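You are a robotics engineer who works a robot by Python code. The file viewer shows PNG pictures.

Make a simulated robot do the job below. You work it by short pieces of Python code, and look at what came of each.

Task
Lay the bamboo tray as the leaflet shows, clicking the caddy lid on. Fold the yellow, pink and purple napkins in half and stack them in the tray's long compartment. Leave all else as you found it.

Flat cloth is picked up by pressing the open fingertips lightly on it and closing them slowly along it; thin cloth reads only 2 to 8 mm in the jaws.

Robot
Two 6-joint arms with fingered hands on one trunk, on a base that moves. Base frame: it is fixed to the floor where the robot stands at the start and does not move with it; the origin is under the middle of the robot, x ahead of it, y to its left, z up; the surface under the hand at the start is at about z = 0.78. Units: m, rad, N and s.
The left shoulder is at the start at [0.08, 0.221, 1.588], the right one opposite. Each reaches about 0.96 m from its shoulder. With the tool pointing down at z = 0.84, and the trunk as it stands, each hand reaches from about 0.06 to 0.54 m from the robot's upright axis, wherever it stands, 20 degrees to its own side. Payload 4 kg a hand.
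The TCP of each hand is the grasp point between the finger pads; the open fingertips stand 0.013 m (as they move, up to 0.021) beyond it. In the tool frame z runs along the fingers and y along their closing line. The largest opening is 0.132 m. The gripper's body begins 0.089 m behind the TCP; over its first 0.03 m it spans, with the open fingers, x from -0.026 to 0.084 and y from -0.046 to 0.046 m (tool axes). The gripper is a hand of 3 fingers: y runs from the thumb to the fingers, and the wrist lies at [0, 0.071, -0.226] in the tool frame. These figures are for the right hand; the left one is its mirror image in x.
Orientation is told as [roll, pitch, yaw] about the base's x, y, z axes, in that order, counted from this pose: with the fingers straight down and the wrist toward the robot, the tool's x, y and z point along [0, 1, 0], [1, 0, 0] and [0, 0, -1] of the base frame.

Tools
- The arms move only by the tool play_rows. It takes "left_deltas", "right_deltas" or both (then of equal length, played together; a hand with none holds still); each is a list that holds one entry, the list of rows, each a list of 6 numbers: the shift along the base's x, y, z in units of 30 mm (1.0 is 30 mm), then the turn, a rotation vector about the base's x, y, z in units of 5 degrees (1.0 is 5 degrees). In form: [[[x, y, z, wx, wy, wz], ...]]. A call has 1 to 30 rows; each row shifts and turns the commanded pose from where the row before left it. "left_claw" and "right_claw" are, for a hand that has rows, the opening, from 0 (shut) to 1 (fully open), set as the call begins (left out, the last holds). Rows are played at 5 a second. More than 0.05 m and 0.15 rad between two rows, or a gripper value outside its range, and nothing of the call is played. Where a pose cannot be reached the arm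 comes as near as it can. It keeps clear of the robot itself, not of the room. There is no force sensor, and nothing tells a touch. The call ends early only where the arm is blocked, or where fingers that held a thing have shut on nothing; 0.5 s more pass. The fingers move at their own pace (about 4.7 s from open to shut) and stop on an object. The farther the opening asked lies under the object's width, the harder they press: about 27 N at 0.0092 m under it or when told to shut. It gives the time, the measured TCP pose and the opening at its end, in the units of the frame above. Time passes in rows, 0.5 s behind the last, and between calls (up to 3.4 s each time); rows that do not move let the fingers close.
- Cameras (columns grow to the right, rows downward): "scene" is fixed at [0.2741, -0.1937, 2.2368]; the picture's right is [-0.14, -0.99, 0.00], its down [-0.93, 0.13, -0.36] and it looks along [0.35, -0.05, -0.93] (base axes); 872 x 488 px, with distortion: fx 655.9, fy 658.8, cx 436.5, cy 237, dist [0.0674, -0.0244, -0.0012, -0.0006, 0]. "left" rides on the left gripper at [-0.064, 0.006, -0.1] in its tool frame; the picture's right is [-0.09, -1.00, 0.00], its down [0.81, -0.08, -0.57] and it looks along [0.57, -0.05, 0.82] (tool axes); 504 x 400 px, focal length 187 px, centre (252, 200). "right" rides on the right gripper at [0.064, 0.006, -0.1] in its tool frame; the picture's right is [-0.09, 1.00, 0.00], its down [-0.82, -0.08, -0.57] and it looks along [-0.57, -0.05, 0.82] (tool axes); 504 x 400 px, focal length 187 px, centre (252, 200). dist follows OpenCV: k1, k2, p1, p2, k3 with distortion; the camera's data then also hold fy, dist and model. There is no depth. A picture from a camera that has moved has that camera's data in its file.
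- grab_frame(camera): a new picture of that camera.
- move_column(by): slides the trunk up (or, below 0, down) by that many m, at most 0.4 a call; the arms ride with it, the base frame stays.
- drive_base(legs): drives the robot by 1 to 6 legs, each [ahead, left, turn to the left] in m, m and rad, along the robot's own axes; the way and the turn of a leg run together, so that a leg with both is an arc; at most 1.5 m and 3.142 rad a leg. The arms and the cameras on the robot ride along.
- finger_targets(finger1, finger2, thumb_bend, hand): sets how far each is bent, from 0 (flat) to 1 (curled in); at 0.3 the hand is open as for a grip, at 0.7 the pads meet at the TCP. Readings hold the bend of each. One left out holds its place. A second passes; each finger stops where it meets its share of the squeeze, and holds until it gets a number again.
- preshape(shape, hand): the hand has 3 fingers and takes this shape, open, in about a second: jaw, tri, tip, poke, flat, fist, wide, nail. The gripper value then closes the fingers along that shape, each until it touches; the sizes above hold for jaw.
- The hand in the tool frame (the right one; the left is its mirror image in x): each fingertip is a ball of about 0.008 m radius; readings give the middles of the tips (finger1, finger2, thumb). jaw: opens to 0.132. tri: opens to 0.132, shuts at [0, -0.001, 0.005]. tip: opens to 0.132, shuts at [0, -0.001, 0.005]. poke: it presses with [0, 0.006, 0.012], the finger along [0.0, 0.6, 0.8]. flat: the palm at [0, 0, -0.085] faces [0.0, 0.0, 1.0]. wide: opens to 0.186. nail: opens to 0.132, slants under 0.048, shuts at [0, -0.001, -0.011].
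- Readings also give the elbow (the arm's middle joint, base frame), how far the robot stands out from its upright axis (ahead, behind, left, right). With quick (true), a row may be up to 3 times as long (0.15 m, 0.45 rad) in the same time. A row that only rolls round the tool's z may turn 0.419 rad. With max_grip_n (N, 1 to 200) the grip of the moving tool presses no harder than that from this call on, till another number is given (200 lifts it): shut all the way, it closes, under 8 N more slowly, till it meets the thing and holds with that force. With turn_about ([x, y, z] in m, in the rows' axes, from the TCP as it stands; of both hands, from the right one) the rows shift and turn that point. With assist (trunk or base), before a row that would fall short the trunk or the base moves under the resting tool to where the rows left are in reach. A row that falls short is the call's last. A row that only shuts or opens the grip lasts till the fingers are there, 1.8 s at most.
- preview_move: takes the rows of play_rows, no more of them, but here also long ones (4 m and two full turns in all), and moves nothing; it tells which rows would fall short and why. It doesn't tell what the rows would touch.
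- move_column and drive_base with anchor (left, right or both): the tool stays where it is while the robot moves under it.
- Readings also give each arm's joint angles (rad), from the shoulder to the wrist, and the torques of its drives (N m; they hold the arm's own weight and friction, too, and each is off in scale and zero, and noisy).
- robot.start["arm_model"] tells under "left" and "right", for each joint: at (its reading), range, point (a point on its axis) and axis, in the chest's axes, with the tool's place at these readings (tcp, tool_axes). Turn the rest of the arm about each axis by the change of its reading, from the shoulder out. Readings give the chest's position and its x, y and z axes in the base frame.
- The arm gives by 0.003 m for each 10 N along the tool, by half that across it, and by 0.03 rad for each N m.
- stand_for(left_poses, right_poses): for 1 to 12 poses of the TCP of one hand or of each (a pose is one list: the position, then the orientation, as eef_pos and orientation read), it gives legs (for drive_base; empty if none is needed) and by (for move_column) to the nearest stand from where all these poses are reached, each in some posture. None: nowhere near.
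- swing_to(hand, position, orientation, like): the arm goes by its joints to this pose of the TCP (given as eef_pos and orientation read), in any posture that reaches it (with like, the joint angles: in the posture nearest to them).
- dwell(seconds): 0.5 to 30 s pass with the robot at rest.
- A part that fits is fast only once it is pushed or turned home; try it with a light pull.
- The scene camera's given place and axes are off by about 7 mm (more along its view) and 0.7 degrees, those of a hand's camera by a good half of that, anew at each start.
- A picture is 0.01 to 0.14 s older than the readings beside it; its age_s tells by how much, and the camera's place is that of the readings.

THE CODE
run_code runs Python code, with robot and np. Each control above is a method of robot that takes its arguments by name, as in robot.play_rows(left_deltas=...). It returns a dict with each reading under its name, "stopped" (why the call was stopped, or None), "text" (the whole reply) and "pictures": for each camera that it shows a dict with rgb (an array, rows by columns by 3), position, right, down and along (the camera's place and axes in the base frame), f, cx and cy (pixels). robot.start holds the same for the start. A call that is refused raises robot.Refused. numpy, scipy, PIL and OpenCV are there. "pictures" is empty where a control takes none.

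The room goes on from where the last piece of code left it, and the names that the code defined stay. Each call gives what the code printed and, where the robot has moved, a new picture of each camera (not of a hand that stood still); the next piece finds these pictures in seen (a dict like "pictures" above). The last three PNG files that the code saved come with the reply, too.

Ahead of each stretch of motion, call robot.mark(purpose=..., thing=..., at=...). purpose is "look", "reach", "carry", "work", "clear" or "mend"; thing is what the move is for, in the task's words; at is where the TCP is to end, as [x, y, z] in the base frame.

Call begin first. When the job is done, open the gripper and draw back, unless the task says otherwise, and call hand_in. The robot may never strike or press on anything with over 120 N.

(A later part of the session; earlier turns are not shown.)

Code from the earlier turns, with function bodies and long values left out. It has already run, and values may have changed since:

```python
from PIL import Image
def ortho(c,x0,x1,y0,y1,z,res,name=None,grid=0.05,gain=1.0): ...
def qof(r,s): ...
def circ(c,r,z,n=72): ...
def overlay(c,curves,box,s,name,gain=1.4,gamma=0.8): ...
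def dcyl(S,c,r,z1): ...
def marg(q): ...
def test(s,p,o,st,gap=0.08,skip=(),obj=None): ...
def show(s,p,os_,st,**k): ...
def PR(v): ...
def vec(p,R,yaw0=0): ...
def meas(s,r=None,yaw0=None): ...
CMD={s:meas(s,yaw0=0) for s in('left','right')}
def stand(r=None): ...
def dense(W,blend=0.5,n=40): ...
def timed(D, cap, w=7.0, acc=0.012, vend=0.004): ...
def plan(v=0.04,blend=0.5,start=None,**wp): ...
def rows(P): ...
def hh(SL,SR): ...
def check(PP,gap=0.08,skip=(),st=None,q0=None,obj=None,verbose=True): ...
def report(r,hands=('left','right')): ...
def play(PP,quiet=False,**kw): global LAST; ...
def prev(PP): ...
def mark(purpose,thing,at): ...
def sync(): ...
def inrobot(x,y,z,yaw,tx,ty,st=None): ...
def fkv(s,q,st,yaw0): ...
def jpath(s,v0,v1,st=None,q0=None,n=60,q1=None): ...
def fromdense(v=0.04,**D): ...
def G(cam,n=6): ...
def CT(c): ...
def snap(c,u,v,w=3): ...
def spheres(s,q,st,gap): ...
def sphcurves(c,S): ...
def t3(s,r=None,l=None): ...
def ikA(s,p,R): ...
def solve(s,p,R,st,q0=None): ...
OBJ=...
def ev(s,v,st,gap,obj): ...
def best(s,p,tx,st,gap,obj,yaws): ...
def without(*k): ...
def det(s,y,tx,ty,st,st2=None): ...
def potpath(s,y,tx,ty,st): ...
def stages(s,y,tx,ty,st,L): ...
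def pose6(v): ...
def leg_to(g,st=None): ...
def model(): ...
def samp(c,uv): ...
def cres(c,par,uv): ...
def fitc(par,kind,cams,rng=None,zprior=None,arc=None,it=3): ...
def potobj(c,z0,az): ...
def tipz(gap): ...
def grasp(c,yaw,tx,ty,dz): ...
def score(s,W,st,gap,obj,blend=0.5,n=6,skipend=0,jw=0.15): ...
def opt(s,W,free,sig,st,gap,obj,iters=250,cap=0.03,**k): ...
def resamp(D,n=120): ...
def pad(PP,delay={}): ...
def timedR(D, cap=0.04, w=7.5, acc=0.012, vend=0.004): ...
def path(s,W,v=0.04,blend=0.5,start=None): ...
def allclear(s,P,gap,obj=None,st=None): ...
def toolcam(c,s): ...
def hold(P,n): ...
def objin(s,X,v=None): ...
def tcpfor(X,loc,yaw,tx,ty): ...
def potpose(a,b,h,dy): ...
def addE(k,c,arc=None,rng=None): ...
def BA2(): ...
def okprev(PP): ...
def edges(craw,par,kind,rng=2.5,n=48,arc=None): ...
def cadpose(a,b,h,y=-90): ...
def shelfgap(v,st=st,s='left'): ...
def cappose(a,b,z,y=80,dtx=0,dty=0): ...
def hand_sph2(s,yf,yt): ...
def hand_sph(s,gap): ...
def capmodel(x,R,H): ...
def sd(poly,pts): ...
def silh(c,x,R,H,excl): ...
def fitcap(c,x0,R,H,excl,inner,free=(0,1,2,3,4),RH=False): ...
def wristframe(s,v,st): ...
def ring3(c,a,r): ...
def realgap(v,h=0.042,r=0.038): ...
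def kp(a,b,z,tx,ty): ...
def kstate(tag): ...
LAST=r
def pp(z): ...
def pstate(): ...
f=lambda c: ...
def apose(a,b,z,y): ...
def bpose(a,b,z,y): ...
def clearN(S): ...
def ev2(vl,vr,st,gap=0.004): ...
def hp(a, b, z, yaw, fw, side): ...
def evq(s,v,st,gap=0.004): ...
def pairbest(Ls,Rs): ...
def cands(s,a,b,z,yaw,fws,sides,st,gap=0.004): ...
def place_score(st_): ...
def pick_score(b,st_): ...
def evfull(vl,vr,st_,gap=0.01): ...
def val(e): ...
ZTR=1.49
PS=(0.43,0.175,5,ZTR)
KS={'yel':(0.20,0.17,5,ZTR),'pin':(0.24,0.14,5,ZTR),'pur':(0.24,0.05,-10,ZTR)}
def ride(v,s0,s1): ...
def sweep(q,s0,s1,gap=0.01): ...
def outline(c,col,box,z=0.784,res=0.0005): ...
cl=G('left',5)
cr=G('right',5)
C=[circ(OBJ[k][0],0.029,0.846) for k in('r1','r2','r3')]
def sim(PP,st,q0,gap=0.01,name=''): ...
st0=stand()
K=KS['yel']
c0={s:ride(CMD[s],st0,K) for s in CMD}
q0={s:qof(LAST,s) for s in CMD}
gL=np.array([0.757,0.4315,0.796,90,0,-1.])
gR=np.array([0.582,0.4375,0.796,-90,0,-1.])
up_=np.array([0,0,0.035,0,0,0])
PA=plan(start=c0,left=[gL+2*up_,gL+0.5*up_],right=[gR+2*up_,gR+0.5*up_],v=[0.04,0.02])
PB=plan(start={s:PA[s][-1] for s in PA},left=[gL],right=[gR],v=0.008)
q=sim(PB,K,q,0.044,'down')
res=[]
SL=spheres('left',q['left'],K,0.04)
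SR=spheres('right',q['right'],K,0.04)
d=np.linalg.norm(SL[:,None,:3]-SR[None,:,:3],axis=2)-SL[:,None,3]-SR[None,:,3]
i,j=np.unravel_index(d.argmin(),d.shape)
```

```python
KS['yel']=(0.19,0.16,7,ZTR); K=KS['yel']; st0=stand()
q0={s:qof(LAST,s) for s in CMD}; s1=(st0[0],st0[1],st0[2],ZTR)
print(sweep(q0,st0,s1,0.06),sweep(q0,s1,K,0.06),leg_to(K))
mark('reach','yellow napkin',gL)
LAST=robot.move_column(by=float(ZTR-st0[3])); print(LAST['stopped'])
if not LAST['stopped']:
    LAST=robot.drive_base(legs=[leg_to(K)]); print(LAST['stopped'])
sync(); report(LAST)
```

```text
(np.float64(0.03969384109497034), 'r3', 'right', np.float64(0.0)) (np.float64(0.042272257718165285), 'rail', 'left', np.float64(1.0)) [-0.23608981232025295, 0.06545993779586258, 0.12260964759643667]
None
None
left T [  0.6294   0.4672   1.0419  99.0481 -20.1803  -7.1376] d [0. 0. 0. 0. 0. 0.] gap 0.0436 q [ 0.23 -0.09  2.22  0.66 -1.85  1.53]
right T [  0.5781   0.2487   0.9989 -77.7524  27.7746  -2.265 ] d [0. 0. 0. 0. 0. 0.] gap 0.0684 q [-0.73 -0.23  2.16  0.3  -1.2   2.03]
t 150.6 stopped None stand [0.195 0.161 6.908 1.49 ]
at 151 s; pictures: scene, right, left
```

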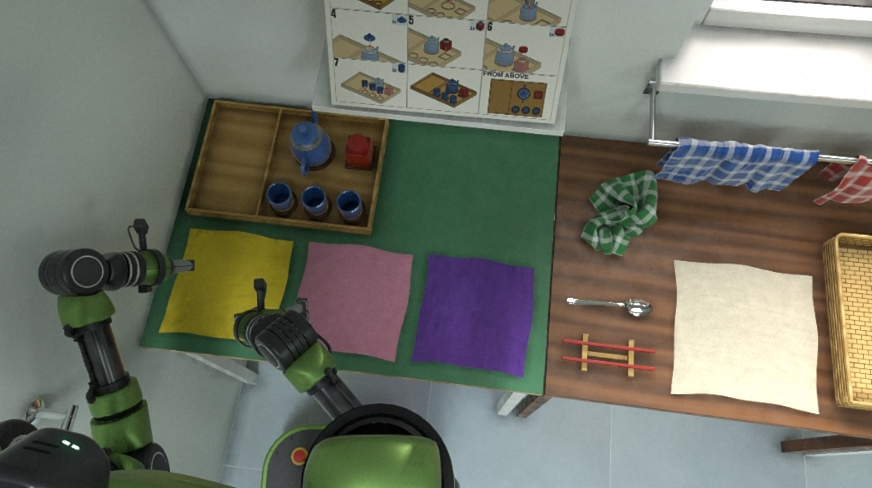

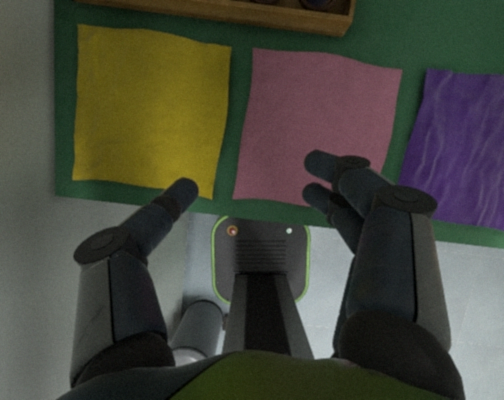

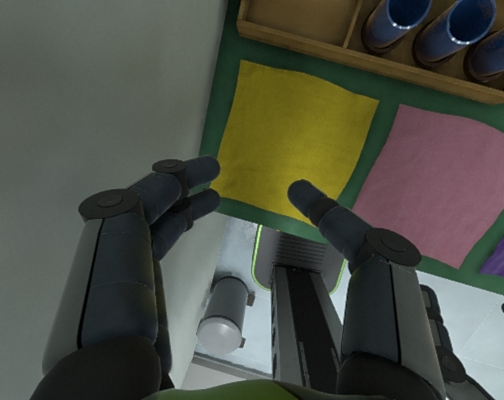

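```python
cl=G('left',4); cr=G('right',4); cs=G('scene',4)
box=(0.5,0.83,0.28,0.6)
ims=[ortho(CT(c),*box,0.784,0.0006,grid=0.05,gain=1.4) for c in (cs,cl,cr)]
Image.fromarray(np.hstack(ims)).save('a.png')
for c in (cs,cl,cr):
    m,bx,res=outline(c,'yel',box)
    o=[]
    for a in (0.57,0.582,0.62,0.67,0.72,0.757,0.775):
        row=m[int((bx[1]-a)/res)]; j=np.where(row)[0]; o.append((round(bx[3]-(j[0]+j[-1])/2*res,4),round((j[-1]-j[0])*res,3)))
    col=m[:,int((bx[3]-0.434)/res)]; j=np.where(col)[0]
    print(c['name'],o,bx[1]-j[0]*res,bx[1]-j[-1]*res)
```

```text
scene [(np.float64(0.4812), np.float64(0.162)), (np.float64(0.4808), np.float64(0.16)), (np.float64(0.4448), np.float64(0.234)), (np.float64(0.4318), np.float64(0.254)), (np.float64(0.4305), np.float64(0.251)), (np.float64(0.432), np.float64(0.248)), (np.float64(0.432), np.float64(0.25))] 0.8005 0.5445
left [(np.float64(0.4755), np.float64(0.17)), (np.float64(0.4785), np.float64(0.146)), (np.float64(0.435), np.float64(0.251)), (np.float64(0.4312), np.float64(0.256)), (np.float64(0.4298), np.float64(0.252)), (np.float64(0.4312), np.float64(0.248)), (np.float64(0.4322), np.float64(0.248))] 0.7999999999999999 0.5445
right [(np.float64(0.4388), np.float64(0.248)), (np.float64(0.438), np.float64(0.248)), (np.float64(0.4362), np.float64(0.254)), (np.float64(0.4315), np.float64(0.255)), (np.float64(0.4315), np.float64(0.254)), (np.float64(0.432), np.float64(0.251)), (np.float64(0.4328), np.float64(0.25))] 0.7999999999999999 0.5445
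at 151 s; pictures: a.png
```

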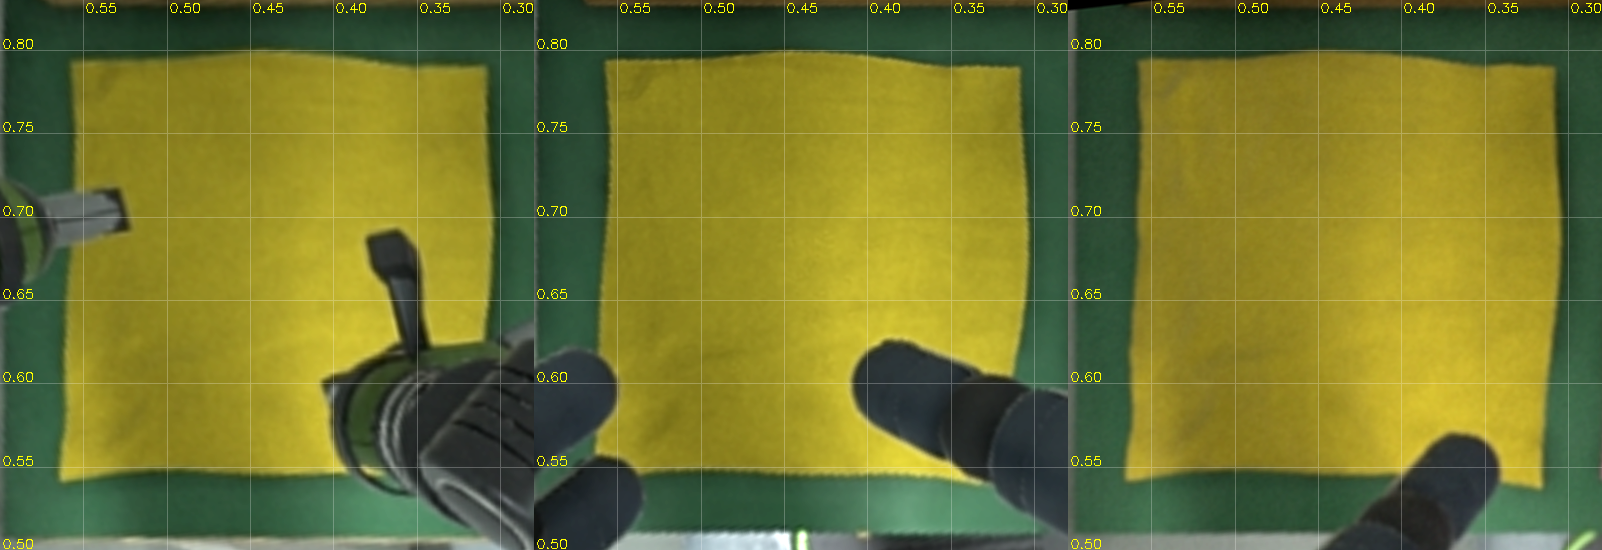

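```python
st=stand(); q0={s:qof(LAST,s) for s in CMD}
gL=np.array([0.760,0.4318,0.796,88,0,-1.]); gR=np.array([0.585,0.4378,0.796,-92,0,-1.])
def dz(v,d): v=np.array(v,float); v[2]+=d; return v
PA=plan(left=[hp(0.76,0.43,0.90,90,4,10),dz(gL,0.03),dz(gL,0.008)],right=[hp(0.575,0.37,0.885,-90,6,8),dz(gR,0.03),dz(gR,0.008)],v=[0.04,0.03,0.012])
q=sim(PA,st,q0,0.05,'approach'); print(okprev(PA)); print(PA['left'].round(3)); print(PA['right'].round(3))
```

```text
approach rows 12 l clr 0.024 rail@5 jm 0.16 err 0.0002 dq 0.19 | r clr 0.065 table@12 jm 0.40 err 0.0001 dq 0.17 hh 0.017@10
True
[[  0.629   0.467   1.042  99.048 -20.18   -7.138]
 [  0.636   0.465   1.035  98.587 -19.356  -7.283]
 [  0.651   0.461   1.019  97.574 -17.544  -7.604]
 [  0.673   0.455   0.994  96.008 -14.744  -8.099]
 [  0.7     0.447   0.965  94.166 -11.45   -8.673]
 [  0.725   0.44    0.935  92.342  -8.173  -8.908]
 [  0.745   0.435   0.906  90.771  -5.321  -8.451]
 [  0.757   0.431   0.881  89.622  -3.196  -7.211]
 [  0.76    0.431   0.856  88.827  -1.654  -4.721]
 [  0.76    0.431   0.837  88.349  -0.697  -2.569]
 [  0.76    0.432   0.825  88.111  -0.222  -1.499]
 [  0.76    0.432   0.813  88.      0.     -1.   ]
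 [  0.76    0.432   0.804  88.      0.     -1.   ]]
[[  0.578   0.249   0.999 -77.752  27.775  -2.265]
 [  0.578   0.255   0.993 -78.376  26.666  -1.742]
 [  0.578   0.268   0.98  -79.748  24.227  -0.592]
 [  0.577   0.289   0.961 -81.867  20.459   1.184]
 [  0.576   0.314   0.937 -84.36   16.025   3.263]
 [  0.576   0.34    0.913 -86.804  11.593   4.933]
 [  0.577   0.365   0.89  -88.861   7.694   5.599]
 [  0.578   0.387   0.87  -90.299   4.731   5.027]
 [  0.581   0.41    0.85  -91.173   2.48    2.721]
 [  0.583   0.426   0.834 -91.651   1.046   0.569]
 [  0.584   0.434   0.824 -91.889   0.333  -0.501]
 [  0.585   0.438   0.813 -92.      0.     -1.   ]
 [  0.585   0.438   0.804 -92.      0.     -1.   ]]
at 151 s; pictures: scene
```

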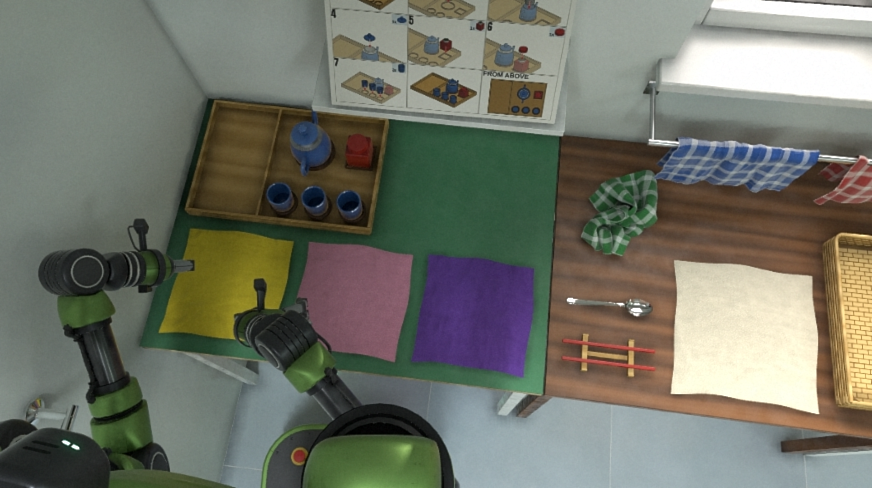

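```python
mark('reach','yellow napkin',gL)
r=play(PA,left_claw=0.34,right_claw=0.34)
for s in ('left','right'):
    print({k:v for k,v in r.items() if k.startswith(s) and ('tip' in k or 'torq' in k or 'bend' in k)})
```

```text
left T [ 0.7593  0.4315  0.8047 87.8094 -0.     -0.9167] d [-0.0007 -0.0003  0.0007 -0.1906 -0.      0.0833] gap 0.0452 q [ 0.09  0.51  0.72  0.66 -1.46  1.17]
right T [  0.5834   0.4378   0.8041 -91.9831   0.1719  -1.0886] d [-0.0016 -0.      0.0001  0.0169  0.1719 -0.0886] gap 0.0448 q [-0.86  0.42  0.87  0.5  -0.75  2.31]
t 154.3 stopped None stand [0.194 0.161 6.908 1.49 ]
{'left_bend': [0.57, 0.57, 0.56], 'left_fingertips': [[-0.0116, 0.0295, 0.0054], [0.0116, 0.0303, 0.0051], [0.0, -0.0306, 0.0043]], 'left_joint torques': [0.13, 17.88, 0.56, 8.66, 0.45, -0.11, 0.06]}
{'right_bend': [0.57, 0.56, 0.56], 'right_fingertips': [[0.0118, 0.0306, 0.0053], [-0.012, 0.031, 0.0054], [0.0001, -0.0324, 0.004]], 'right_joint torques': [0.22, 23.93, -1.14, 7.24, 0.3, 0.41, -0.1]}
at 154 s; pictures: scene, right, left
```

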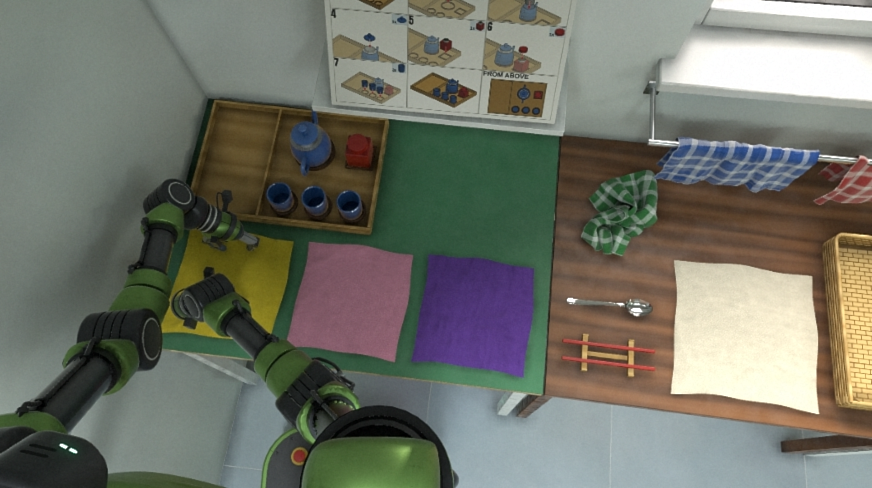

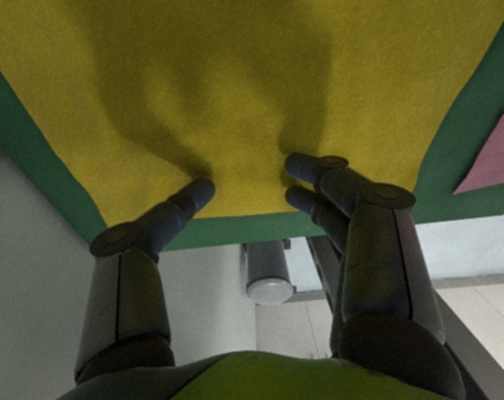

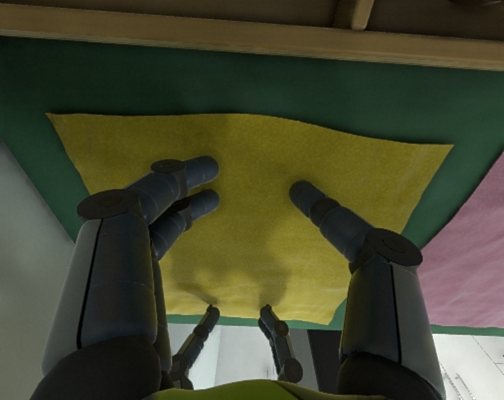

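```python
g={'left':gL+[0.0005,0.0003,-0.0015,0,0,0],'right':gR+[0.0015,0,-0.001,0,0,0]}
PB={s:np.array([CMD[s]+(g[s]-CMD[s])*t for t in (0,0.45,0.8,1)]) for s in g}
r=play(PB)
def tipsT(s,r=None):
    r=LAST if r is None else r
    p,R=PR(meas(s,r)); return p+np.array(r[s+'_fingertips'])@R.T
for s in ('left','right'): print(tipsT(s).round(4).tolist(), r[s+'_joint torques'])
```

```text
left T [ 0.7594  0.4314  0.7953 87.8094 -0.     -0.9167] d [-0.0011 -0.0007  0.0008 -0.1906 -0.      0.0833] gap 0.0452 q [ 0.09  0.54  0.65  0.67 -1.42  1.14]
right T [  0.5842   0.4372   0.7957 -91.9831   0.1719  -1.0886] d [-0.0023 -0.0006  0.0007  0.0169  0.1719 -0.0886] gap 0.0448 q [-0.86  0.44  0.82  0.52 -0.72  2.28]
t 155.8 stopped None stand [0.194 0.161 6.908 1.49 ]
[[0.7721, 0.4605, 0.7904], [0.7489, 0.4622, 0.7907], [0.7582, 0.4009, 0.7905]] [0.84, 17.42, 0.51, 9.12, 0.38, -0.3, 0.18]
[[0.5949, 0.4062, 0.791], [0.5711, 0.4066, 0.7909], [0.5854, 0.4695, 0.7911]] [-1.39, 24.14, -0.76, 7.19, 0.17, 0.31, -0.02]
at 156 s; pictures: scene, right, left
```

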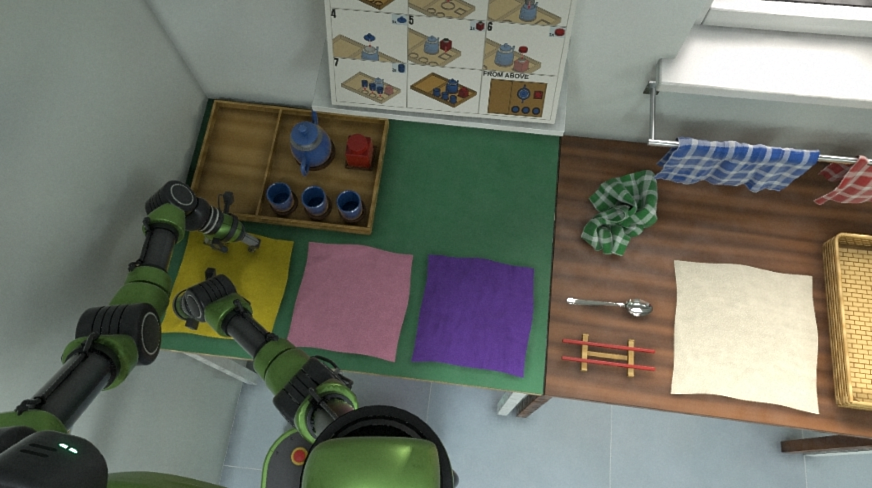

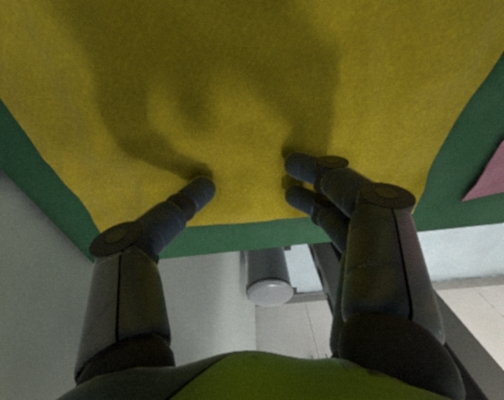

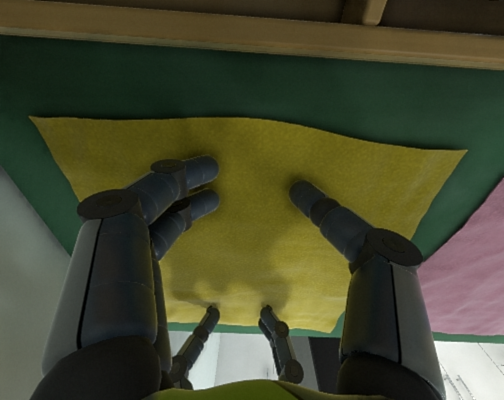

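```python
cl=G('left',6); cr=G('right',6)
TL=tipsT('left'); TR=tipsT('right')
def ball(p,c,r=0.008):
    d=p-c['position']; d/=np.linalg.norm(d); u=np.cross(d,[0,0,1]); u/=np.linalg.norm(u); w=np.cross(d,u); t=np.linspace(0,2*np.pi,40)[:,None]; return p+r*(np.cos(t)*u+np.sin(t)*w)
c=CT(cl); overlay(c,[ball(p,c) for p in TR]+[np.r_[p[:2],0.784] for p in TR],(180,280,320,360),10,'a.png',gain=2)
c=CT(cr); overlay(c,[ball(p,c) for p in TR],(170,130,340,230),8,'b.png',gain=2)
```

```text
at 156 s; pictures: a.png, b.png
```

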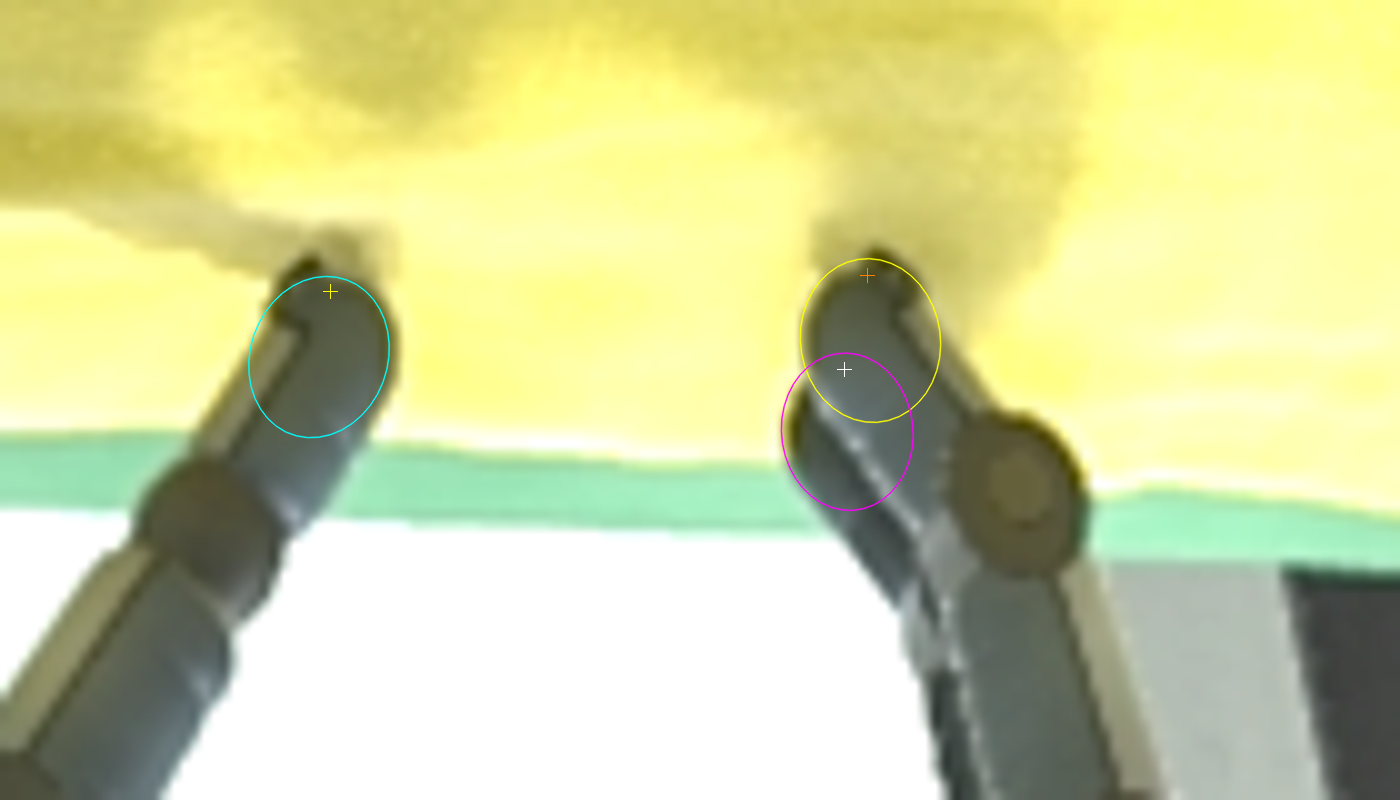

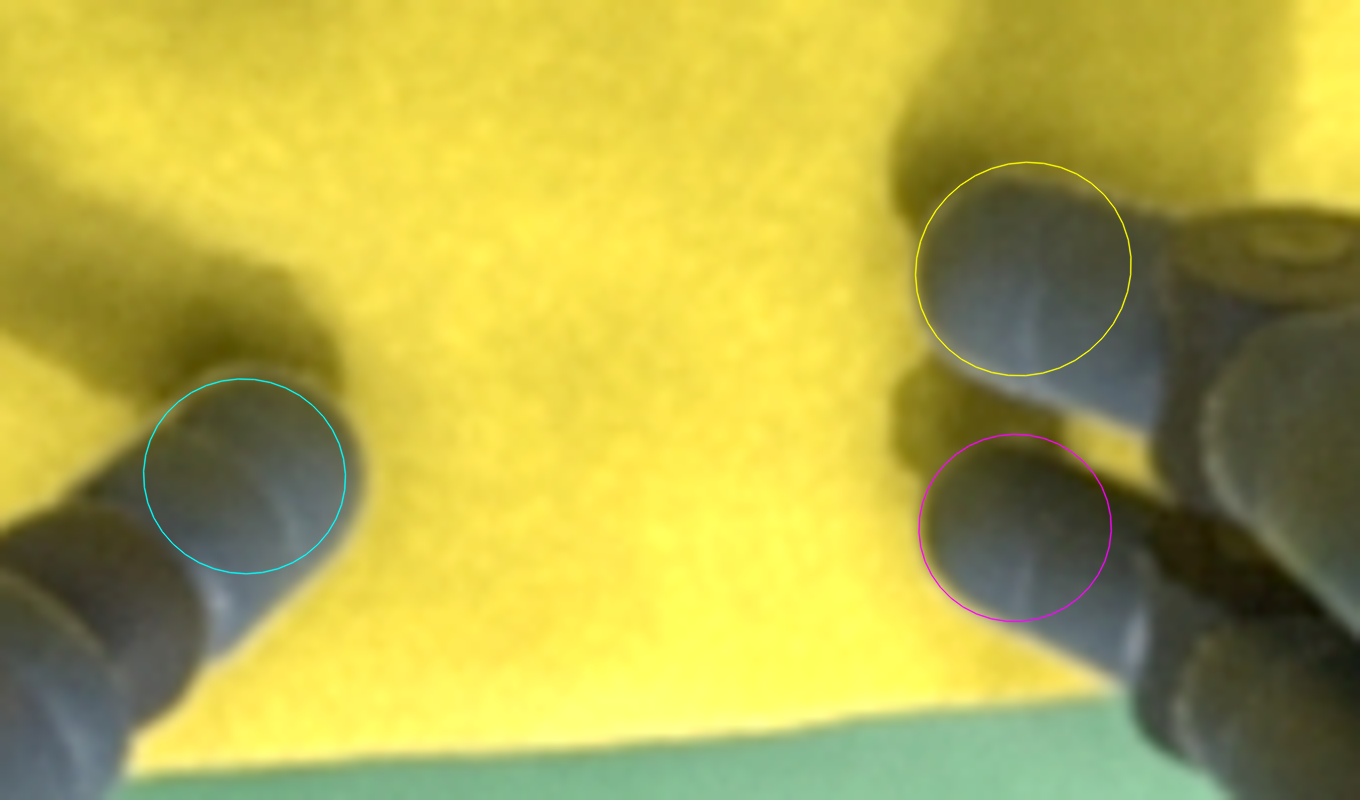

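```python
PB={s:np.array([CMD[s],CMD[s]+[0.0003,0.0003,-0.0015,0,0,0],CMD[s]+[0.0005,0.0005,-0.0025,0,0,0]]) for s in g}
r=play(PB)
for s in ('left','right'): print(tipsT(s).round(4).tolist(), r[s+'_joint torques'])
```

```text
left T [ 0.7594  0.4321  0.7949 87.5802 -0.     -0.5157] d [-0.0016 -0.0005  0.0029 -0.4198 -0.      0.4843] gap 0.0448 q [ 0.09  0.55  0.61  0.67 -1.41  1.12]
right T [  0.5843   0.4381   0.7949 -91.8681   0.2865  -0.8021] d [-0.0027 -0.0002  0.0024  0.1319  0.2865  0.1979] gap 0.0448 q [-0.86  0.44  0.81  0.53 -0.71  2.27]
t 156.9 stopped None stand [0.192 0.161 6.908 1.49 ]
[[0.7723, 0.4611, 0.7898], [0.7491, 0.4629, 0.7901], [0.7581, 0.4015, 0.7903]] [0.8, 17.14, 0.7, 8.18, 0.26, 0.61, -0.12]
[[0.5952, 0.4071, 0.7901], [0.5714, 0.4075, 0.7899], [0.5851, 0.4686, 0.7902]] [-0.1, 21.96, -1.25, 6.08, -0.21, 0.33, -0.16]
at 157 s; pictures: scene
```

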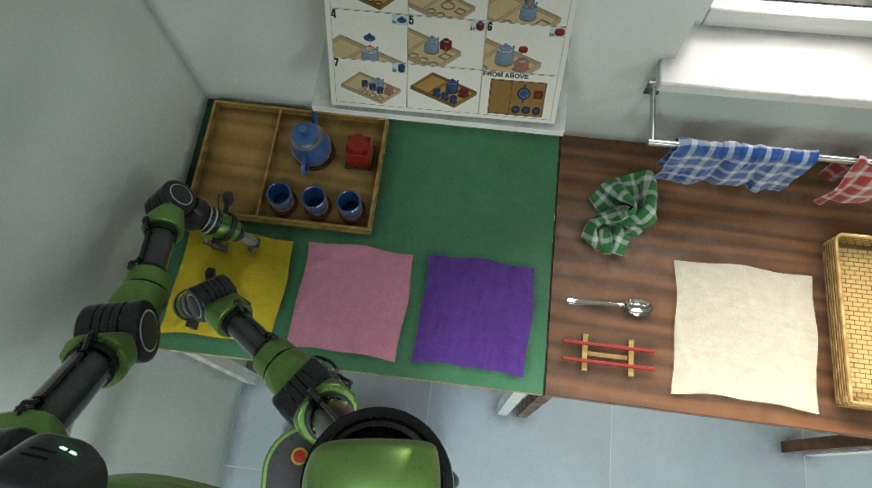

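```python
mark('work','yellow napkin',gL)
PB={s:np.array([CMD[s]]*3) for s in g}
r=play(PB,left_claw=0.0,right_claw=0.0,max_grip_n=20)
for s in ('left','right'): print(tipsT(s).round(4).tolist(), r[s+'_joint torques'], r[s+'_bend'])
print(r['text'][:600])
```

```text
time_s: 160.0
left_eef_pos: [0.8457, 0.225, 0.7953]
left_orientation: [-0.002, -0.016, 1.276]
left_finger_gap: 0.0
left_shape: jaw
left_bend: [0.72, 0.71, 0.69]
left_fingertips: [[-0.0119, 0.002, 0.006], [0.0122, 0.0038, 0.0048], [0.0002, -0.0112, 0.0037]]
left_joint angles: [0.089, 0.552, 0.0, 0.618, 0.668, -1.408, 1.127]
left_joint torques: [0.62, 15.6, 0.54, 7.29, 0.12, 0.12, 0.06]
left_elbow: [0.564, 0.304, 1.19]
right_eef_pos: [0.6768, 0.2751, 0.7951]
right_orientation: [0.005, -0.017, -1.862]
right_finger_gap: 0.0
right_shape: jaw
right_bend: [0.73, 0.72, 0.66]
right_fingertips: [[0.0119, -0.001, 0.0046], [-0.0121, 0.0002, 0.006], [0.0001, -0.0151, 0.0038]]
right_joint angles: [-0.857, 0.442, 0.0, 0.805, 0.529, -0.714, 2.271]
right_joint torques: [0.11, 22.51, -0.85, 6.01, 0.15, 0.38, -0.14]
right_elbow: [0.422, 0.005, 1.166]
left joints allow a turn about the tool's z of: [0.175, -0.873]
right joints allow a turn about the tool's z of: [0.349, -0.698]
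trunk travel left (down, up): [-0.741, 0.099]
robot x, y, heading: [0.2276, 0.1031, -0.136]
stands out: [0.69, 0.29, 0.33, 0.32]
chest position: [0.2271, 0.1065, 1.4899]
chest axes: [[0.9907, -0.1357, -0.0006], [0.1357, 0.9907, -0.0002], [0.0006, 0.0001, 1.0]]
stopped in row 1 (left hand): the held thing left the tool; the commanded pose is now the measured one
left T [ 0.7609  0.4322  0.7953 87.8085 -0.1146 -0.9167] d [-0.0001 -0.0004  0.0033 -0.1915 -0.1146  0.0833] gap 0.0 q [ 0.09  0.55  0.62  0.67 -1.41  1.13]
right T [  0.5848   0.4378   0.7951 -91.9823   0.2865  -0.974 ] d [-0.0022 -0.0005  0.0026  0.0177  0.2865  0.026 ] gap 0.0 q [-0.86  0.44  0.8   0.53 -0.71  2.27]
t 160.0 stopped stopped in row 1 (left hand): the held thing left the tool; the commanded pose is now the measured one stand [0.193 0.161 6.908 1.49 ]
[[0.7729, 0.4339, 0.7894], [0.7489, 0.4366, 0.7905], [0.7603, 0.4211, 0.7914]] [0.62, 15.6, 0.54, 7.29, 0.12, 0.12, 0.06] [0.72, 0.71, 0.69]
[[0.5968, 0.4383, 0.7905], [0.5728, 0.438, 0.789], [0.5855, 0.4529, 0.791]] [0.11, 22.51, -0.85, 6.01, 0.15, 0.38, -0.14] [0.73, 0.72, 0.66]
time_s: 160.0
left_eef_pos: [0.8457, 0.225, 0.7953]
left_orientation: [-0.002, -0.016, 1.276]
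left_finger_gap: 0.0
left_shape: jaw
left_bend: [0.72, 0.71, 0.69]
left_fingertips: [[-0.0119, 0.002, 0.006], [0.0122, 0.0038, 0.0048], [0.0002, -0.0112, 0.0037]]
left_joint angles: [0.089, 0.552, 0.0, 0.618, 0.668, -1.408, 1.127]
left_joint torques: [0.62, 15.6, 0.54, 7.29, 0.12, 0.12, 0.06]
left_elbow: [0.564, 0.304, 1.19]
right_eef_pos: [0.6768, 0.2751, 0.7951]
right_orientation: [0.005, -0.017, -1.862]
right_finger_gap: 0.0
right_shape: jaw
right_bend: [0.73, 0.72, 0.66]
right_fingertips: [[0.0119
at 160 s; pictures: scene, right, left
```

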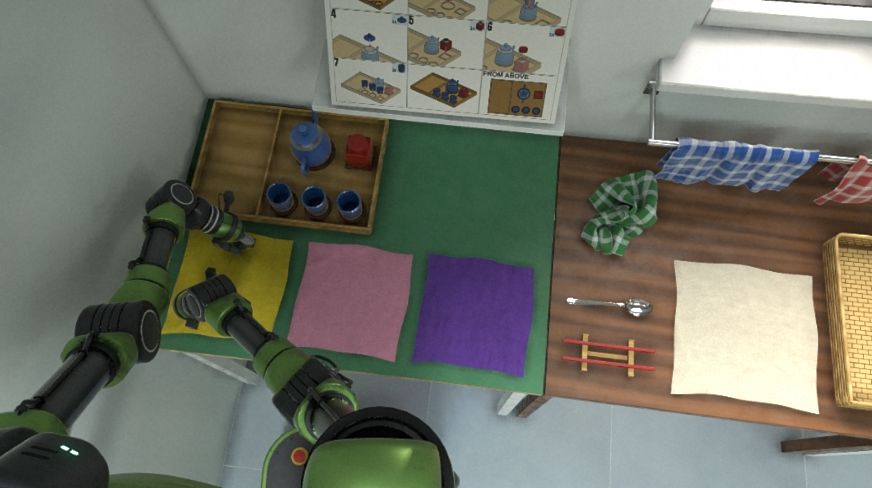

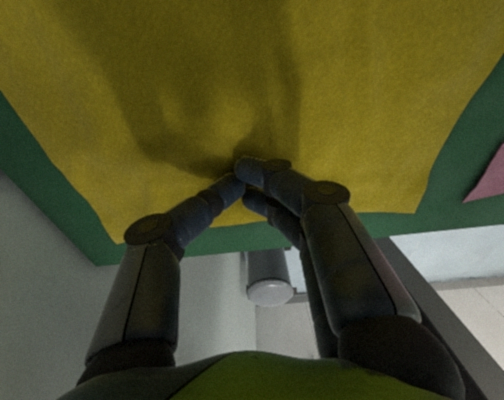

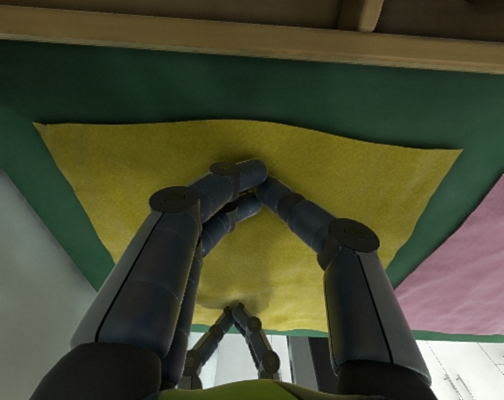

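```python
cl2=G('left',6); cr2=G('right',6); cs2=G('scene',4)
overlay(CT(cl2),[],(150,260,350,370),7,'a.png',gain=1.3)
a=np.hstack([cl2['rgb'][110:260,160:340],cr2['rgb'][110:260,160:340]]); Image.fromarray(np.clip(255*(a/255*1.8)**0.8,0,255).astype(np.uint8)).resize((1800,750),Image.BICUBIC).save('b.png')
ims=[ortho(CT(c),*box,0.783,0.0006,grid=0.05,gain=1.4) for c in (cl,cl2,cs2)]
Image.fromarray(np.hstack(ims)).save('c.png')
```

```text
at 160 s; pictures: a.png, b.png, c.png
```

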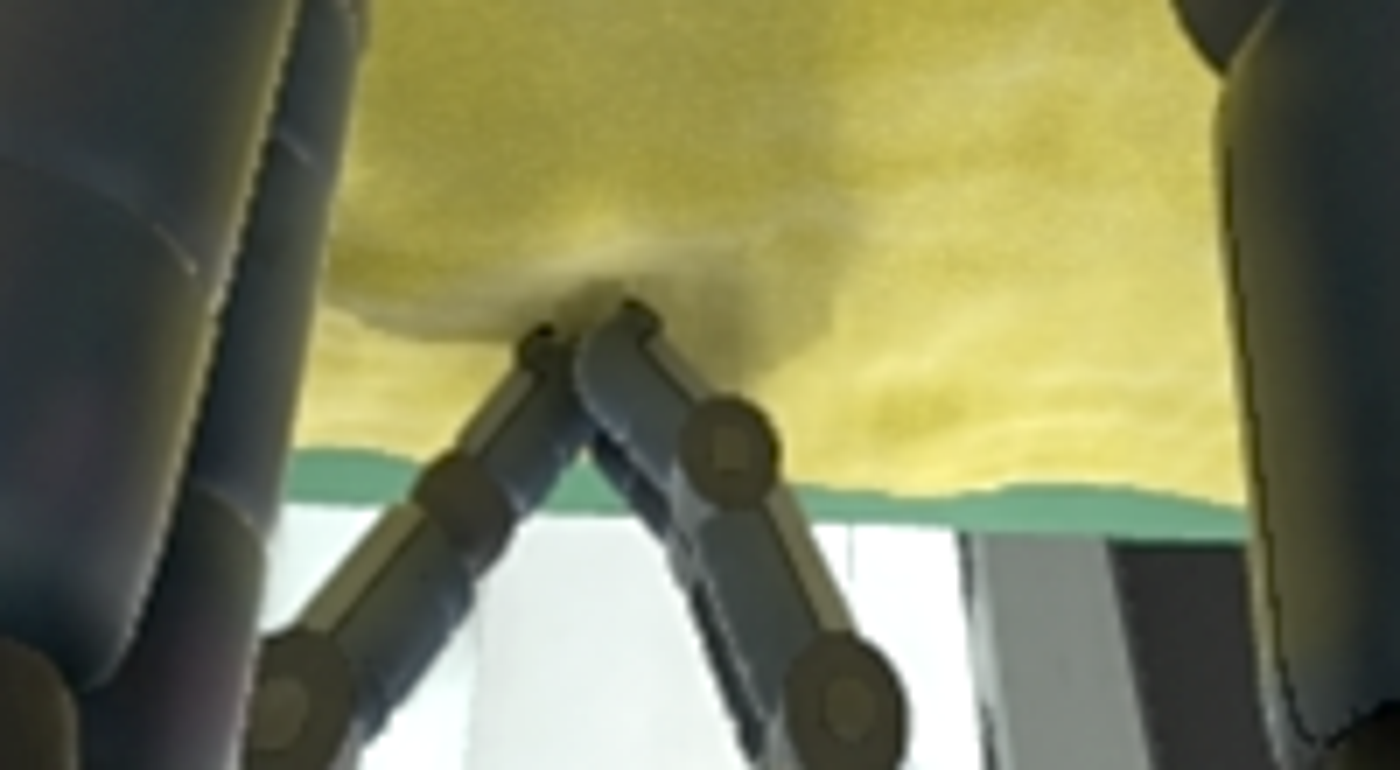

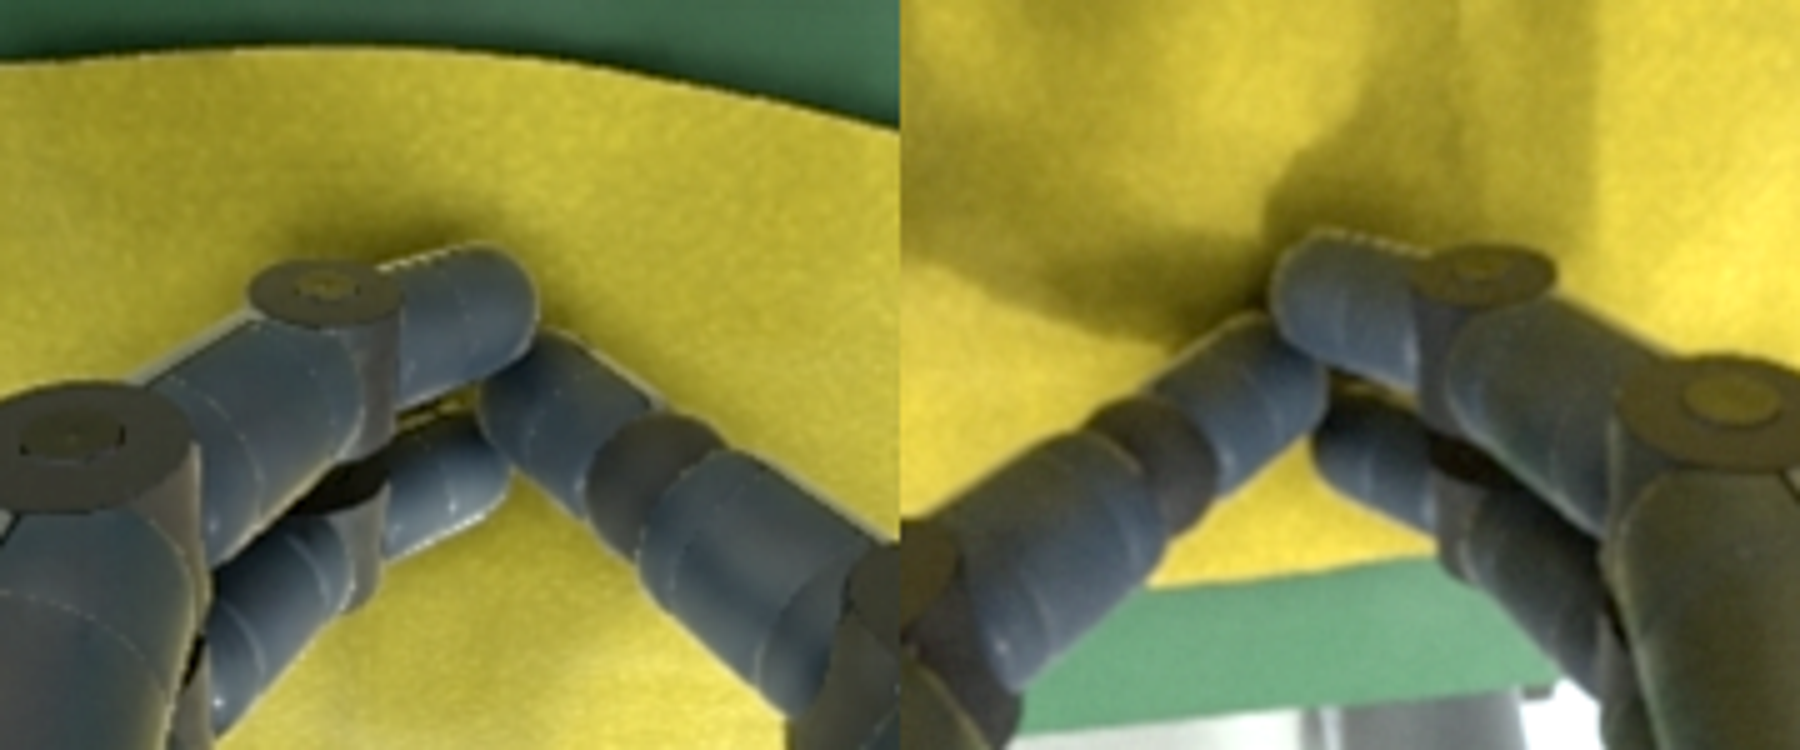

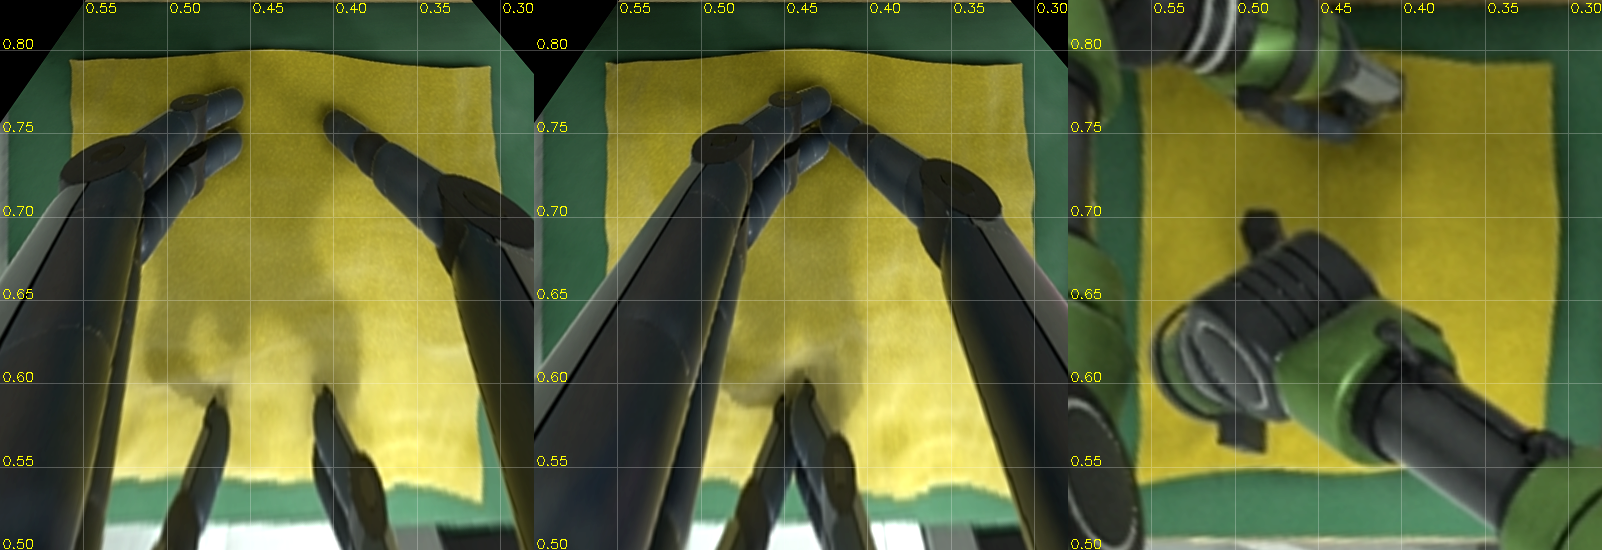

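```python
sync()
mark('mend','yellow napkin',gL)
g={'left':np.array([0.760,0.4322,0.7922,88,0,-1.]),'right':np.array([0.585,0.4378,0.7922,-92,0,-1.])}
PB={s:np.array([CMD[s],dz(g[s],0.008)]+[dz(g[s],0.009)]*12+[dz(g[s],0.006),dz(g[s],0.003),dz(g[s],0.001),g[s]]) for s in g}
q=sim(PB,stand(),{s:qof(LAST,s) for s in CMD},0.09)
r=play(PB,left_claw=0.66,right_claw=0.66)
for s in ('left','right'): print(tipsT(s).round(4).tolist(), r[s+'_joint torques'], r[s+'_bend'])
cl3=G('left',6); overlay(CT(cl3),[ball(p,CT(cl3)) for p in tipsT('right')],(150,260,350,370),7,'a.png',gain=1.3)
```

```text
rows 17 l clr 0.041 leftwall@0 jm 0.55 err 0.0002 dq 0.05 | r clr 0.053 table@17 jm 0.72 err 0.0001 dq 0.03 hh 0.033@2
left T [ 0.7595  0.4321  0.7935 87.6942 -0.1146 -0.6303] d [-0.0005 -0.0001  0.0013 -0.3058 -0.1146  0.3697] gap 0.0852 q [ 0.09  0.56  0.6   0.67 -1.4   1.12]
right T [  0.5851   0.4385   0.7942 -91.983    0.2865  -0.6876] d [0.0001 0.0007 0.002  0.017  0.2865 0.3124] gap 0.0868 q [-0.86  0.44  0.8   0.54 -0.7   2.26]
t 164.3 stopped None stand [0.192 0.16  6.908 1.49 ]
[[0.7739, 0.484, 0.7887], [0.7498, 0.4839, 0.7894], [0.7574, 0.3797, 0.7887]] [0.04, 14.53, 0.66, 7.06, 0.23, 0.49, -0.02] [0.43, 0.44, 0.44]
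[[0.5956, 0.3857, 0.7898], [0.5703, 0.3876, 0.7897], [0.5864, 0.4906, 0.789]] [-0.26, 17.66, -1.13, 4.22, -0.29, 0.13, -0.29] [0.44, 0.43, 0.44]
at 164 s; pictures: scene, right, left, a.png
```

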